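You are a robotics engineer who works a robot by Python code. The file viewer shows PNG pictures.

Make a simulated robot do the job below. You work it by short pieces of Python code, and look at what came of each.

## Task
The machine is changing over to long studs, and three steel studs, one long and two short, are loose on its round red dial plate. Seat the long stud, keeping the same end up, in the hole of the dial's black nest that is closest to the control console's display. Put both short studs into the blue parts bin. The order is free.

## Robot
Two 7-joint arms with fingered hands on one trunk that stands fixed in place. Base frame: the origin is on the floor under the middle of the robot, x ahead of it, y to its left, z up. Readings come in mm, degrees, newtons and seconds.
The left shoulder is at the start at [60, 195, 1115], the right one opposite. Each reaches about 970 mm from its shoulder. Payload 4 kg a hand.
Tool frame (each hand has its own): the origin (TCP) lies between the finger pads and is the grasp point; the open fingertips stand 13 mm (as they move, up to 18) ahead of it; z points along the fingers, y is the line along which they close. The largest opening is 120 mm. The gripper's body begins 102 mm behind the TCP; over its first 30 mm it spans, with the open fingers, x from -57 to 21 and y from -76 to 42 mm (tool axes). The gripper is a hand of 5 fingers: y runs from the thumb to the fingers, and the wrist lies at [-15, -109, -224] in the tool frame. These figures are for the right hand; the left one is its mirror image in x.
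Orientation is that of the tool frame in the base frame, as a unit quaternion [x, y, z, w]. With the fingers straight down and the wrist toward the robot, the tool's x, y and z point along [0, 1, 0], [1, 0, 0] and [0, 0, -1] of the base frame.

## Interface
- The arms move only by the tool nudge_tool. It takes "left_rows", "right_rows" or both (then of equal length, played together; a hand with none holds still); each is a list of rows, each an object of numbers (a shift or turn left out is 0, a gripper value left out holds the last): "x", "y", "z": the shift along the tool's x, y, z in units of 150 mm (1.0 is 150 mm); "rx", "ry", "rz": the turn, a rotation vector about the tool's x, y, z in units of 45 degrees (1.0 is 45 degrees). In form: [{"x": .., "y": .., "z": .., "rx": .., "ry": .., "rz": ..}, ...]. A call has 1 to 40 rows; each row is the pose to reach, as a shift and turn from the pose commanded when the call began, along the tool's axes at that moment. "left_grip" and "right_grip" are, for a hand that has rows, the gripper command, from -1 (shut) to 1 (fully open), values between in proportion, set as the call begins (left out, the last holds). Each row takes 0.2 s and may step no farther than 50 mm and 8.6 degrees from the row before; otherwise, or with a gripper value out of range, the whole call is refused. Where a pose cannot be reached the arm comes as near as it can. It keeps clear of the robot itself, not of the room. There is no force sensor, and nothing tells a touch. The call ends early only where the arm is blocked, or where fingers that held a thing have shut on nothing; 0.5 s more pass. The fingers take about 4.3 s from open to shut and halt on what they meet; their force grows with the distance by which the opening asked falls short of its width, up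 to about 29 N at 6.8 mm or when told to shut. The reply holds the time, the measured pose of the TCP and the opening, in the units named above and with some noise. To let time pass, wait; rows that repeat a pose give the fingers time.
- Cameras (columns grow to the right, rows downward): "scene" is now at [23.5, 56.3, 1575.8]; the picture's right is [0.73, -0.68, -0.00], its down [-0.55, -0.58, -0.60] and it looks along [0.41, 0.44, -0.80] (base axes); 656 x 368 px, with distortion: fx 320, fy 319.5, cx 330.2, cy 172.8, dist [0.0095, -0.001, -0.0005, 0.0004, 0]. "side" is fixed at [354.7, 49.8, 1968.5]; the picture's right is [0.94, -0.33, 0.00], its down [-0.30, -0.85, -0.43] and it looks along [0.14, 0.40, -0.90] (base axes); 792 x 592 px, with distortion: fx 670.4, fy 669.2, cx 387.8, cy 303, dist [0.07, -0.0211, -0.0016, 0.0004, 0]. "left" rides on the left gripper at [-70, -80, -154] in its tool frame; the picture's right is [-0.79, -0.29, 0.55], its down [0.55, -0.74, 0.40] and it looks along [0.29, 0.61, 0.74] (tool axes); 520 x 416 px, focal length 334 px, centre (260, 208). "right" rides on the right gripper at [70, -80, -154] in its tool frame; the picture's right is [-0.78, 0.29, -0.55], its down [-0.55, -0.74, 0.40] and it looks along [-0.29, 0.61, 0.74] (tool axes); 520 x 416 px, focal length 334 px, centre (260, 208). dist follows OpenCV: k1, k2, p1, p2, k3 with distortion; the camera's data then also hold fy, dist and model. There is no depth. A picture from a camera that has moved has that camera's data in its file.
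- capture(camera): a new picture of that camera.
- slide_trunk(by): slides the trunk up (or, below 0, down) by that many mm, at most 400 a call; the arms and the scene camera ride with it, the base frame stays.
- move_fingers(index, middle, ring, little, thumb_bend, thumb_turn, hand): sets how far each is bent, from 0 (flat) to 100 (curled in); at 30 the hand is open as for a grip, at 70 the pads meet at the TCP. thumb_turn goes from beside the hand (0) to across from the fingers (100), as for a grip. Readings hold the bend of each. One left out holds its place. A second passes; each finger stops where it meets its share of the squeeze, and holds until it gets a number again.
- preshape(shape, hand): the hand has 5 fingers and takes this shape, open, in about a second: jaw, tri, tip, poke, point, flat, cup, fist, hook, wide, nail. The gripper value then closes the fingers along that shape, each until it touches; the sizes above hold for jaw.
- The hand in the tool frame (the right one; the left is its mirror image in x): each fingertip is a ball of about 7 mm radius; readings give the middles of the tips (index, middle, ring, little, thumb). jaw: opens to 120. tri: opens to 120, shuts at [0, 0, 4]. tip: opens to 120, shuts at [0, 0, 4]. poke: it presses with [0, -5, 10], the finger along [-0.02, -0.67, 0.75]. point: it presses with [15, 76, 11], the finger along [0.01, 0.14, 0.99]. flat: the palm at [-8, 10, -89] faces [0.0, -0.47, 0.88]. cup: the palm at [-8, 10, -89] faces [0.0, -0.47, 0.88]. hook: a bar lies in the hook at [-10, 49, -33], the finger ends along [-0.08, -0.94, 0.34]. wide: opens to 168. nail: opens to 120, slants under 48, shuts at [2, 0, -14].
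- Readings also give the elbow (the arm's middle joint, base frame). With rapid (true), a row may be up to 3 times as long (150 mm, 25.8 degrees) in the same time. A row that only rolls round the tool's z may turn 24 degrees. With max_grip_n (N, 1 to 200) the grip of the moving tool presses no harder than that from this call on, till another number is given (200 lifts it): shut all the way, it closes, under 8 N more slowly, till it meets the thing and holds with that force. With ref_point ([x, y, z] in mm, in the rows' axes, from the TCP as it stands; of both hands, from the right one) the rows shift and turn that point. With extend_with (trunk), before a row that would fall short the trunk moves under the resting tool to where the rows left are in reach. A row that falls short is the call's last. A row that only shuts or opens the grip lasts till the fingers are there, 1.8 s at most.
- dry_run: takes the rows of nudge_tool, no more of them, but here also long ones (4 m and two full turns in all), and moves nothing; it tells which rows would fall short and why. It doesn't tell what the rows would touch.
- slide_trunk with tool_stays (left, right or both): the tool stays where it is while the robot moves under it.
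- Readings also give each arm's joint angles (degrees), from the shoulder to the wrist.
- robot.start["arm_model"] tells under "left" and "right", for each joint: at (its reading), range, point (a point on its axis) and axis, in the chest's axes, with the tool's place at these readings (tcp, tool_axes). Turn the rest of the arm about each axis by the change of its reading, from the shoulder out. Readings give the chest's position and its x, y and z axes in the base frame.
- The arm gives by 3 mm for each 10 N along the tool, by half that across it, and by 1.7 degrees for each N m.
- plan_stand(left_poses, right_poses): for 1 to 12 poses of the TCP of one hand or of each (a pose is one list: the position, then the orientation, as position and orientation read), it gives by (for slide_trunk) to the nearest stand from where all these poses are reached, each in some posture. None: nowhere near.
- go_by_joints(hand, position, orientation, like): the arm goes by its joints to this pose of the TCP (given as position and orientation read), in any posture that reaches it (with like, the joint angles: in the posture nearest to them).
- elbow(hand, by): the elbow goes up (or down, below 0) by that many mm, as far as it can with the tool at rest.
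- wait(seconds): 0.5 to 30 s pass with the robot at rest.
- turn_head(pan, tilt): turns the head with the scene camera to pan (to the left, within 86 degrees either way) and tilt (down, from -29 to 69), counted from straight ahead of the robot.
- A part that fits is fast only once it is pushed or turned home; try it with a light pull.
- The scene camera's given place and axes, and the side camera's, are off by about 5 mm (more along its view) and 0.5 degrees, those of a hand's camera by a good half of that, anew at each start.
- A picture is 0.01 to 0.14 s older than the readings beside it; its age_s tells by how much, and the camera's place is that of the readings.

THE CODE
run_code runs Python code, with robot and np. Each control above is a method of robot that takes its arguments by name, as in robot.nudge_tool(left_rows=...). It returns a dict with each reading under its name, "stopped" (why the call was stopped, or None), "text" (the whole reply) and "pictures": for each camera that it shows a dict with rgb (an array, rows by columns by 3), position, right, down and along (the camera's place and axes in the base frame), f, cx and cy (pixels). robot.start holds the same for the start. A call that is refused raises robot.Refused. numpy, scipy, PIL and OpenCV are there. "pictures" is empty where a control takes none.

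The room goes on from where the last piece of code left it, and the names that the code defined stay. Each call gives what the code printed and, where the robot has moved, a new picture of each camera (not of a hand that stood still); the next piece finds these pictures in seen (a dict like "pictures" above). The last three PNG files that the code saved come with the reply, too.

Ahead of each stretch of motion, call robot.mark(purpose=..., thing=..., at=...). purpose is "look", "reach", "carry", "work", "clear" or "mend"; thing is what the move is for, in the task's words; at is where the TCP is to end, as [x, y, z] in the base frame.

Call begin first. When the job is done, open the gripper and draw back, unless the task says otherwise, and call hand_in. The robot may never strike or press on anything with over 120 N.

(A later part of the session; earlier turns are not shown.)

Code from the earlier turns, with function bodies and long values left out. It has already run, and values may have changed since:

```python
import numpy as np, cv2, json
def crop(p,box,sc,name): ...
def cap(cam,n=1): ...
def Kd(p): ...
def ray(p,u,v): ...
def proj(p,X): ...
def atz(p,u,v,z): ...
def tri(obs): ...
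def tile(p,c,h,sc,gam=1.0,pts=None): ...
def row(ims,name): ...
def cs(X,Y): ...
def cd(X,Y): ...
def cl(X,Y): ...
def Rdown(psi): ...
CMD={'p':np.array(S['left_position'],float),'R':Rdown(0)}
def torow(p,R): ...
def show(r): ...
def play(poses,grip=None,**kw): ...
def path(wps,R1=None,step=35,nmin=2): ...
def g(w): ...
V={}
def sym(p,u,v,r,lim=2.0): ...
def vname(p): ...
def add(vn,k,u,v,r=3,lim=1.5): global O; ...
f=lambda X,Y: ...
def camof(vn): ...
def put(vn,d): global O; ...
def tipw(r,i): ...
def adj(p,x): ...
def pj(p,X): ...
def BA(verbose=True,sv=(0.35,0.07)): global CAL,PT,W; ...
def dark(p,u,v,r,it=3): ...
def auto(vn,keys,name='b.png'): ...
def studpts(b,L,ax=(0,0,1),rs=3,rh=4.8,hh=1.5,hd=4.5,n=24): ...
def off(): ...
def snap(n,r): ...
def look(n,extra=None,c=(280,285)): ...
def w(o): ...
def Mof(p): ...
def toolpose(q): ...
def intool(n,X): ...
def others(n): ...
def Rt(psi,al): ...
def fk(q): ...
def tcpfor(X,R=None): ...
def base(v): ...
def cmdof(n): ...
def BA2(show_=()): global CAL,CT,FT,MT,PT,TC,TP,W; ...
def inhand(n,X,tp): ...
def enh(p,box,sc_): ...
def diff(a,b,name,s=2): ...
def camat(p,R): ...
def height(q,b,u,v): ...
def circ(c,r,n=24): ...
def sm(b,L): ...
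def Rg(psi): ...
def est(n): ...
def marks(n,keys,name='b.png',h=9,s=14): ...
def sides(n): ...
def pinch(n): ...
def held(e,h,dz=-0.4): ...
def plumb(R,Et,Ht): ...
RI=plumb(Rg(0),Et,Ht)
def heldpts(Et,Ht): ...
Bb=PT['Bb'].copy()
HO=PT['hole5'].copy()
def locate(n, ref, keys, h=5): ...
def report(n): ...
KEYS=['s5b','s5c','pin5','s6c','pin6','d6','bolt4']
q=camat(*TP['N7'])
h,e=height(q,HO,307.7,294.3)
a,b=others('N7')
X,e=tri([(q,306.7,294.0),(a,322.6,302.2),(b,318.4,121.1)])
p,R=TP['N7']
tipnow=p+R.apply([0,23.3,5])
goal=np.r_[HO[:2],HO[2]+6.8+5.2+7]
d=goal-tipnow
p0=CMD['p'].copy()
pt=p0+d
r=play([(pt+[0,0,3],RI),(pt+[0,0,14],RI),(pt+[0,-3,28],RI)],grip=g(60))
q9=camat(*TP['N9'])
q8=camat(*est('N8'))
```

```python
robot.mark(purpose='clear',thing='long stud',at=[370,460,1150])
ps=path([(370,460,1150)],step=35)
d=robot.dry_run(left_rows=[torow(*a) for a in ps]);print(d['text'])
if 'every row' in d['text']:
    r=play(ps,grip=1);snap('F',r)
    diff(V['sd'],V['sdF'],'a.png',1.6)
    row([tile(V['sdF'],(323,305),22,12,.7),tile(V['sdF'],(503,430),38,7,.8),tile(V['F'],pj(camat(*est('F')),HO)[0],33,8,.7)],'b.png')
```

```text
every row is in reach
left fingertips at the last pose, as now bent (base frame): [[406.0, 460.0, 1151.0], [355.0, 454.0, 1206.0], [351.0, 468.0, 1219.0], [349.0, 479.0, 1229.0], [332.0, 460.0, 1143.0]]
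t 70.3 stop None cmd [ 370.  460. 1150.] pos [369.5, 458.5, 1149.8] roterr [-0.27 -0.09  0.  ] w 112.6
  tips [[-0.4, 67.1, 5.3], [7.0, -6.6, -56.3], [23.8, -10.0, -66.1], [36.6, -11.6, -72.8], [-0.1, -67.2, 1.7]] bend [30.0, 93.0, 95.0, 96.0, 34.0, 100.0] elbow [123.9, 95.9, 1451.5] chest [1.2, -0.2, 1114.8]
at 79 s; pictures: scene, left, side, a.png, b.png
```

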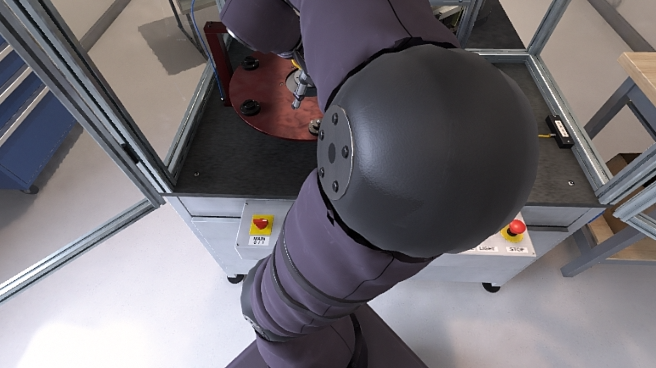

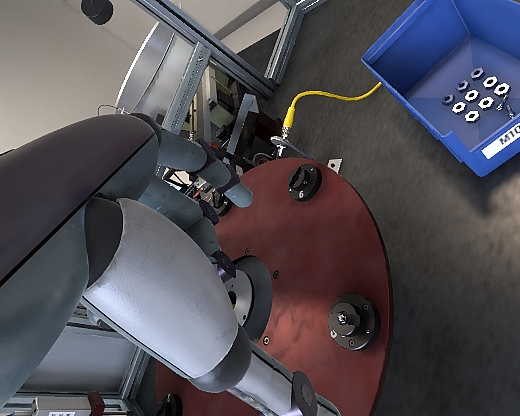

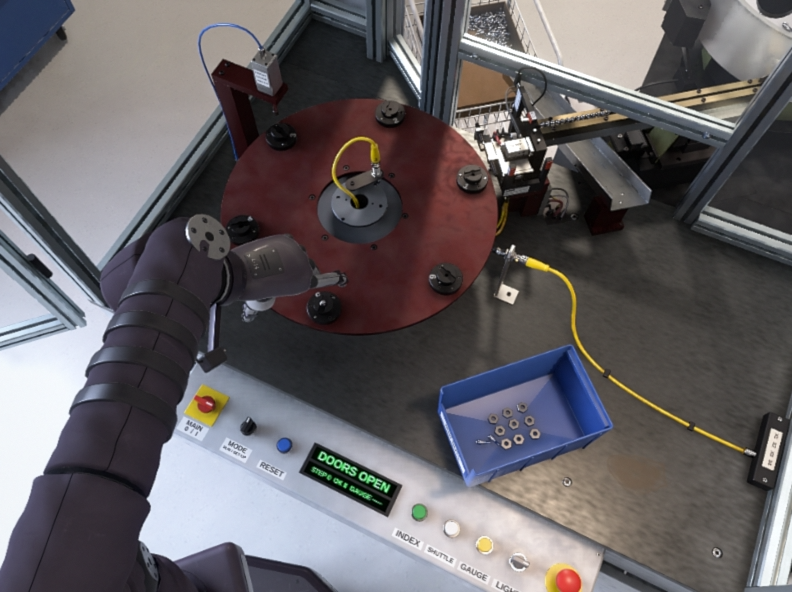

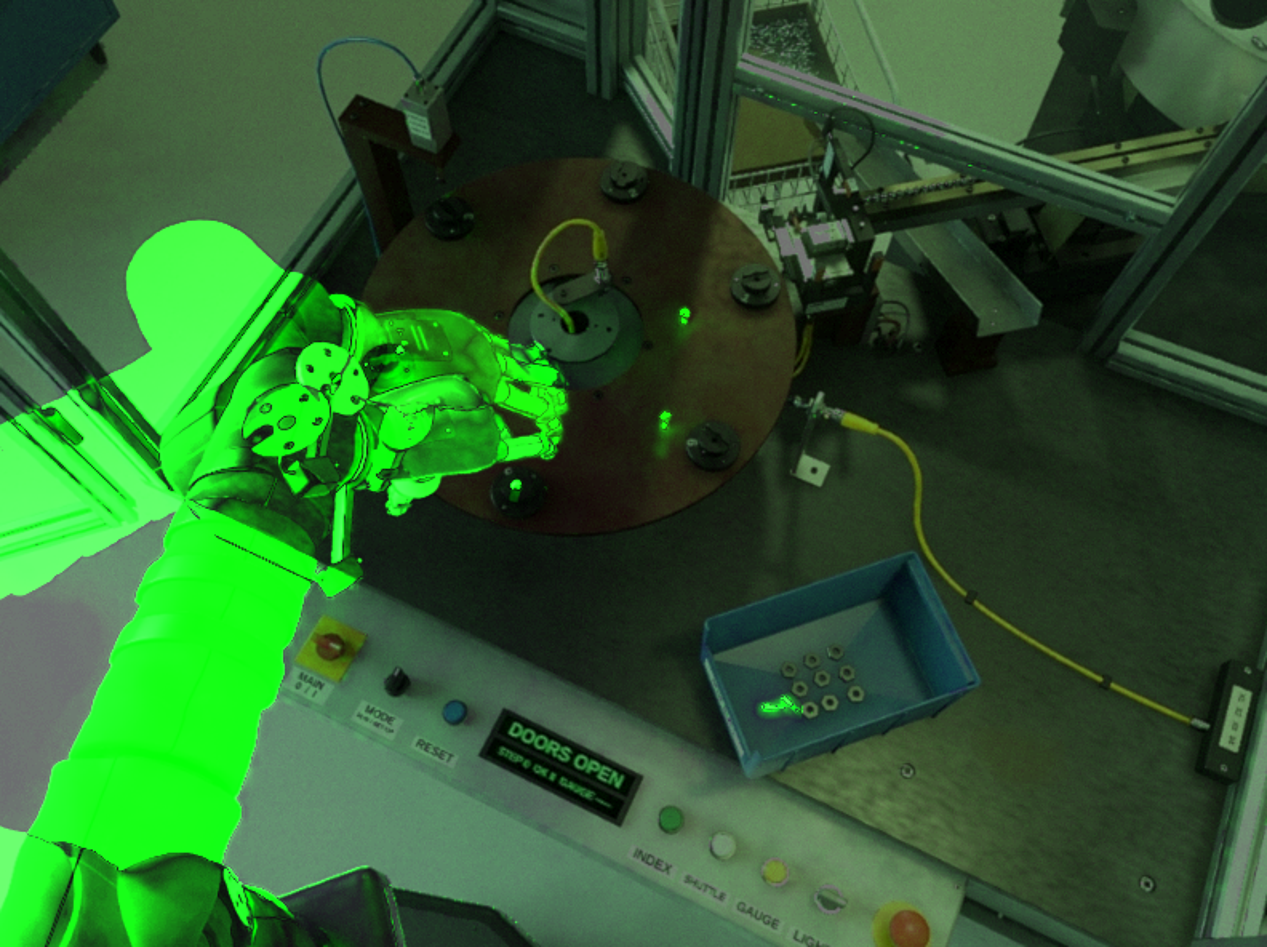

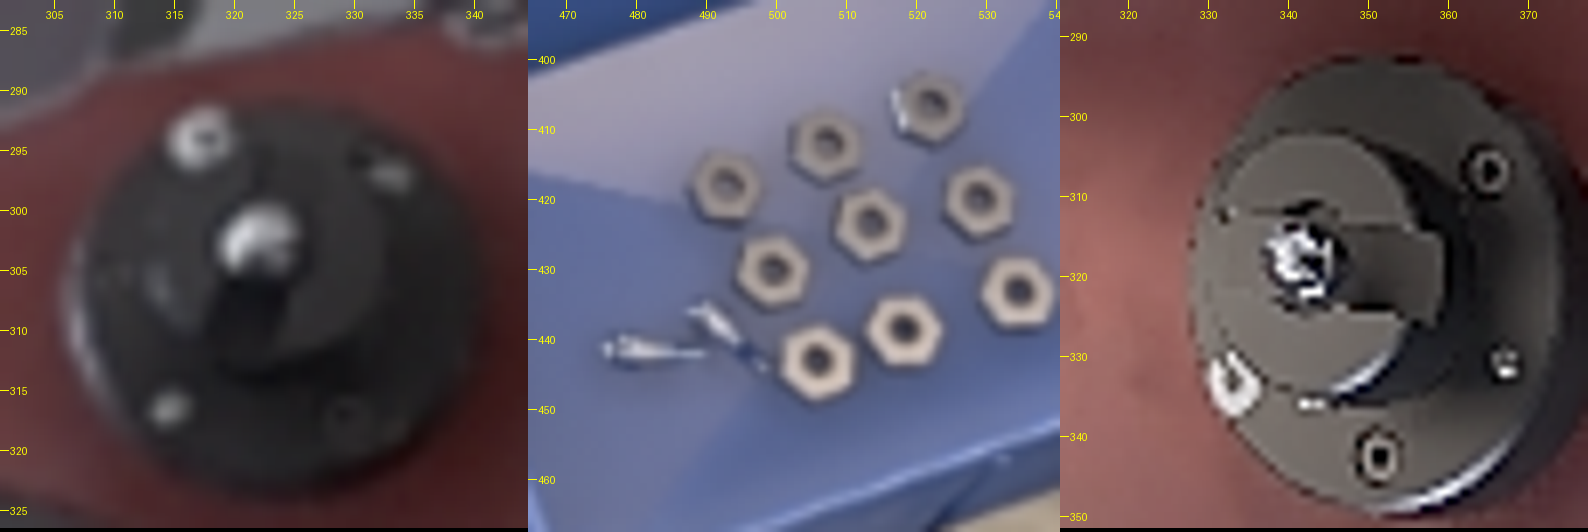

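```python
import time
a1=cap('side',4);l1=cap('left',4);s1=cap('scene',4);time.sleep(2);a2=cap('side',4);l2=cap('left',4);s2=cap('scene',4)
for x,y in((a1,a2),(l1,l2),(s1,s2)):
    d=np.abs(x['rgb'].astype(float)-y['rgb']).max(2);print(d.max(),(d>25).sum())
print(robot.capture(camera='side')['text'])
diff(a1,a2,'a.png',1.3);diff(l1,l2,'b.png',1.5)
```

```text
12.0 0
112.0 78
35.0 3
taken
at 91 s; pictures: a.png, b.png
```

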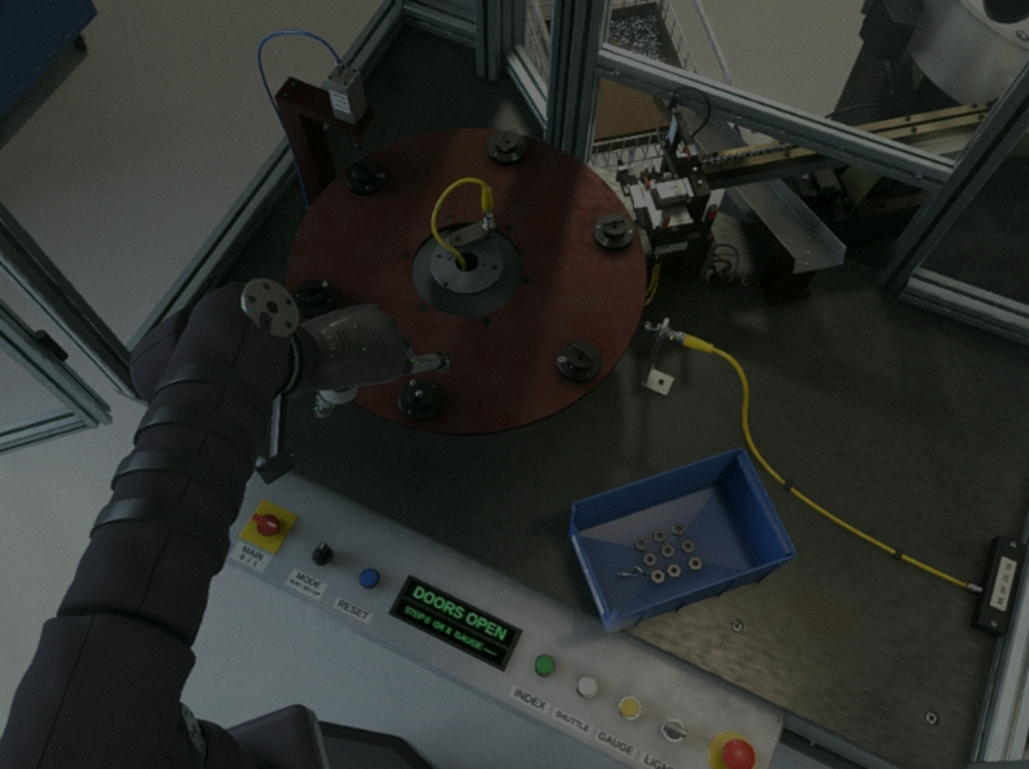

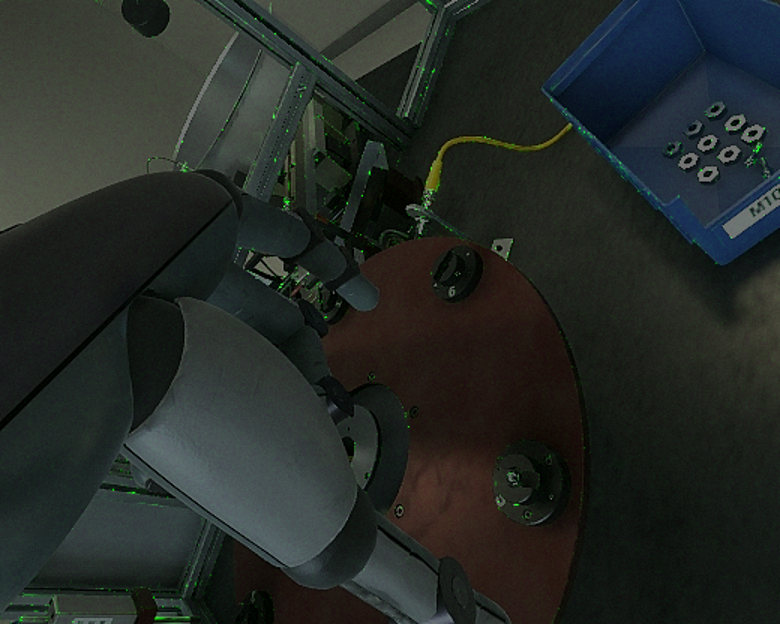

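```python
fr=[V['F'],l1,l2]+[cap('left',1) for _ in range(3)]
row([tile(f,(343,318),13,10,.7) for f in fr],'a.png')
fs=[V['sdN7'],V['sdN9'],V['sdF'],a1,a2,cap('side',3)]
row([tile(f,(323,302),10,13,.7) for f in fs],'b.png')
row([tile(f,(488,440),16,8,.7) for f in fs],'c.png')
```

```text
at 95 s; pictures: a.png, b.png, c.png
```

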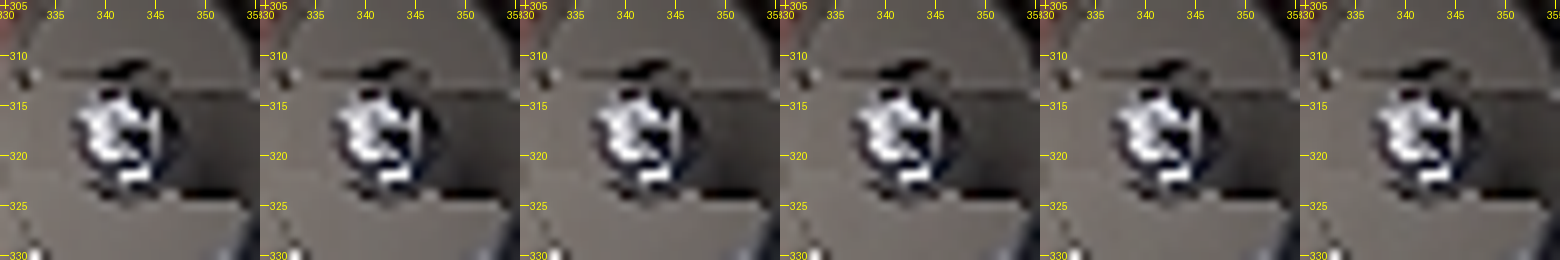

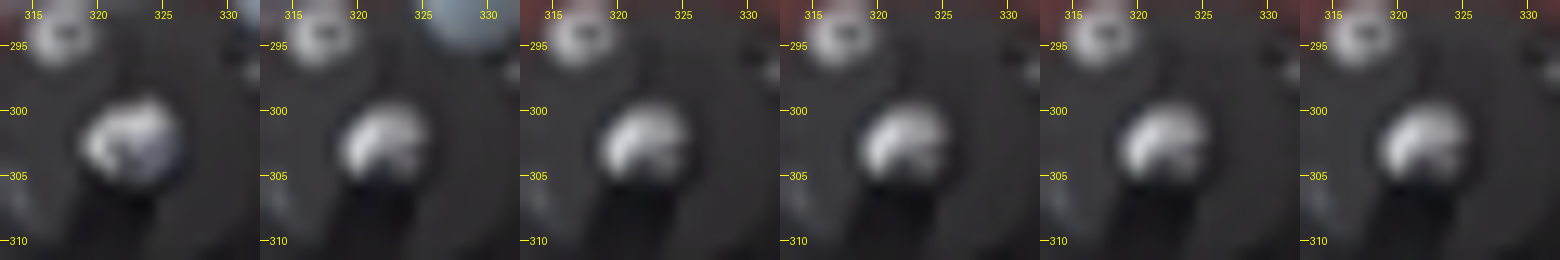

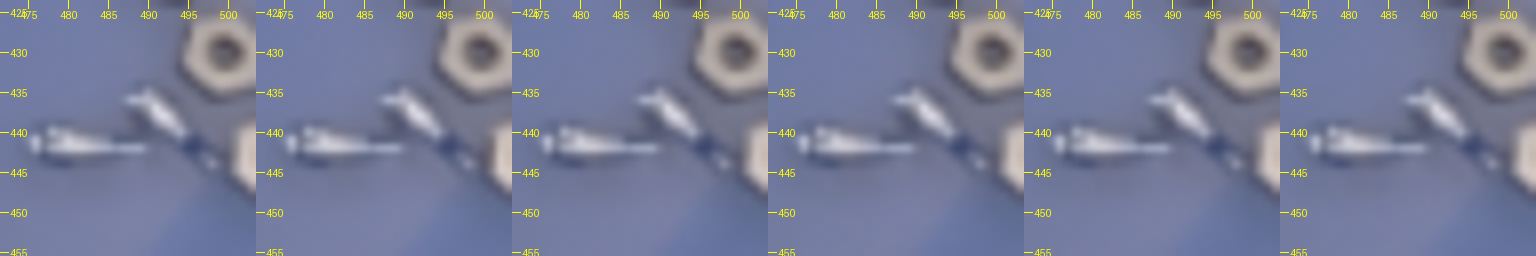

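Request:
hand_in()

```text
Handed in.
```

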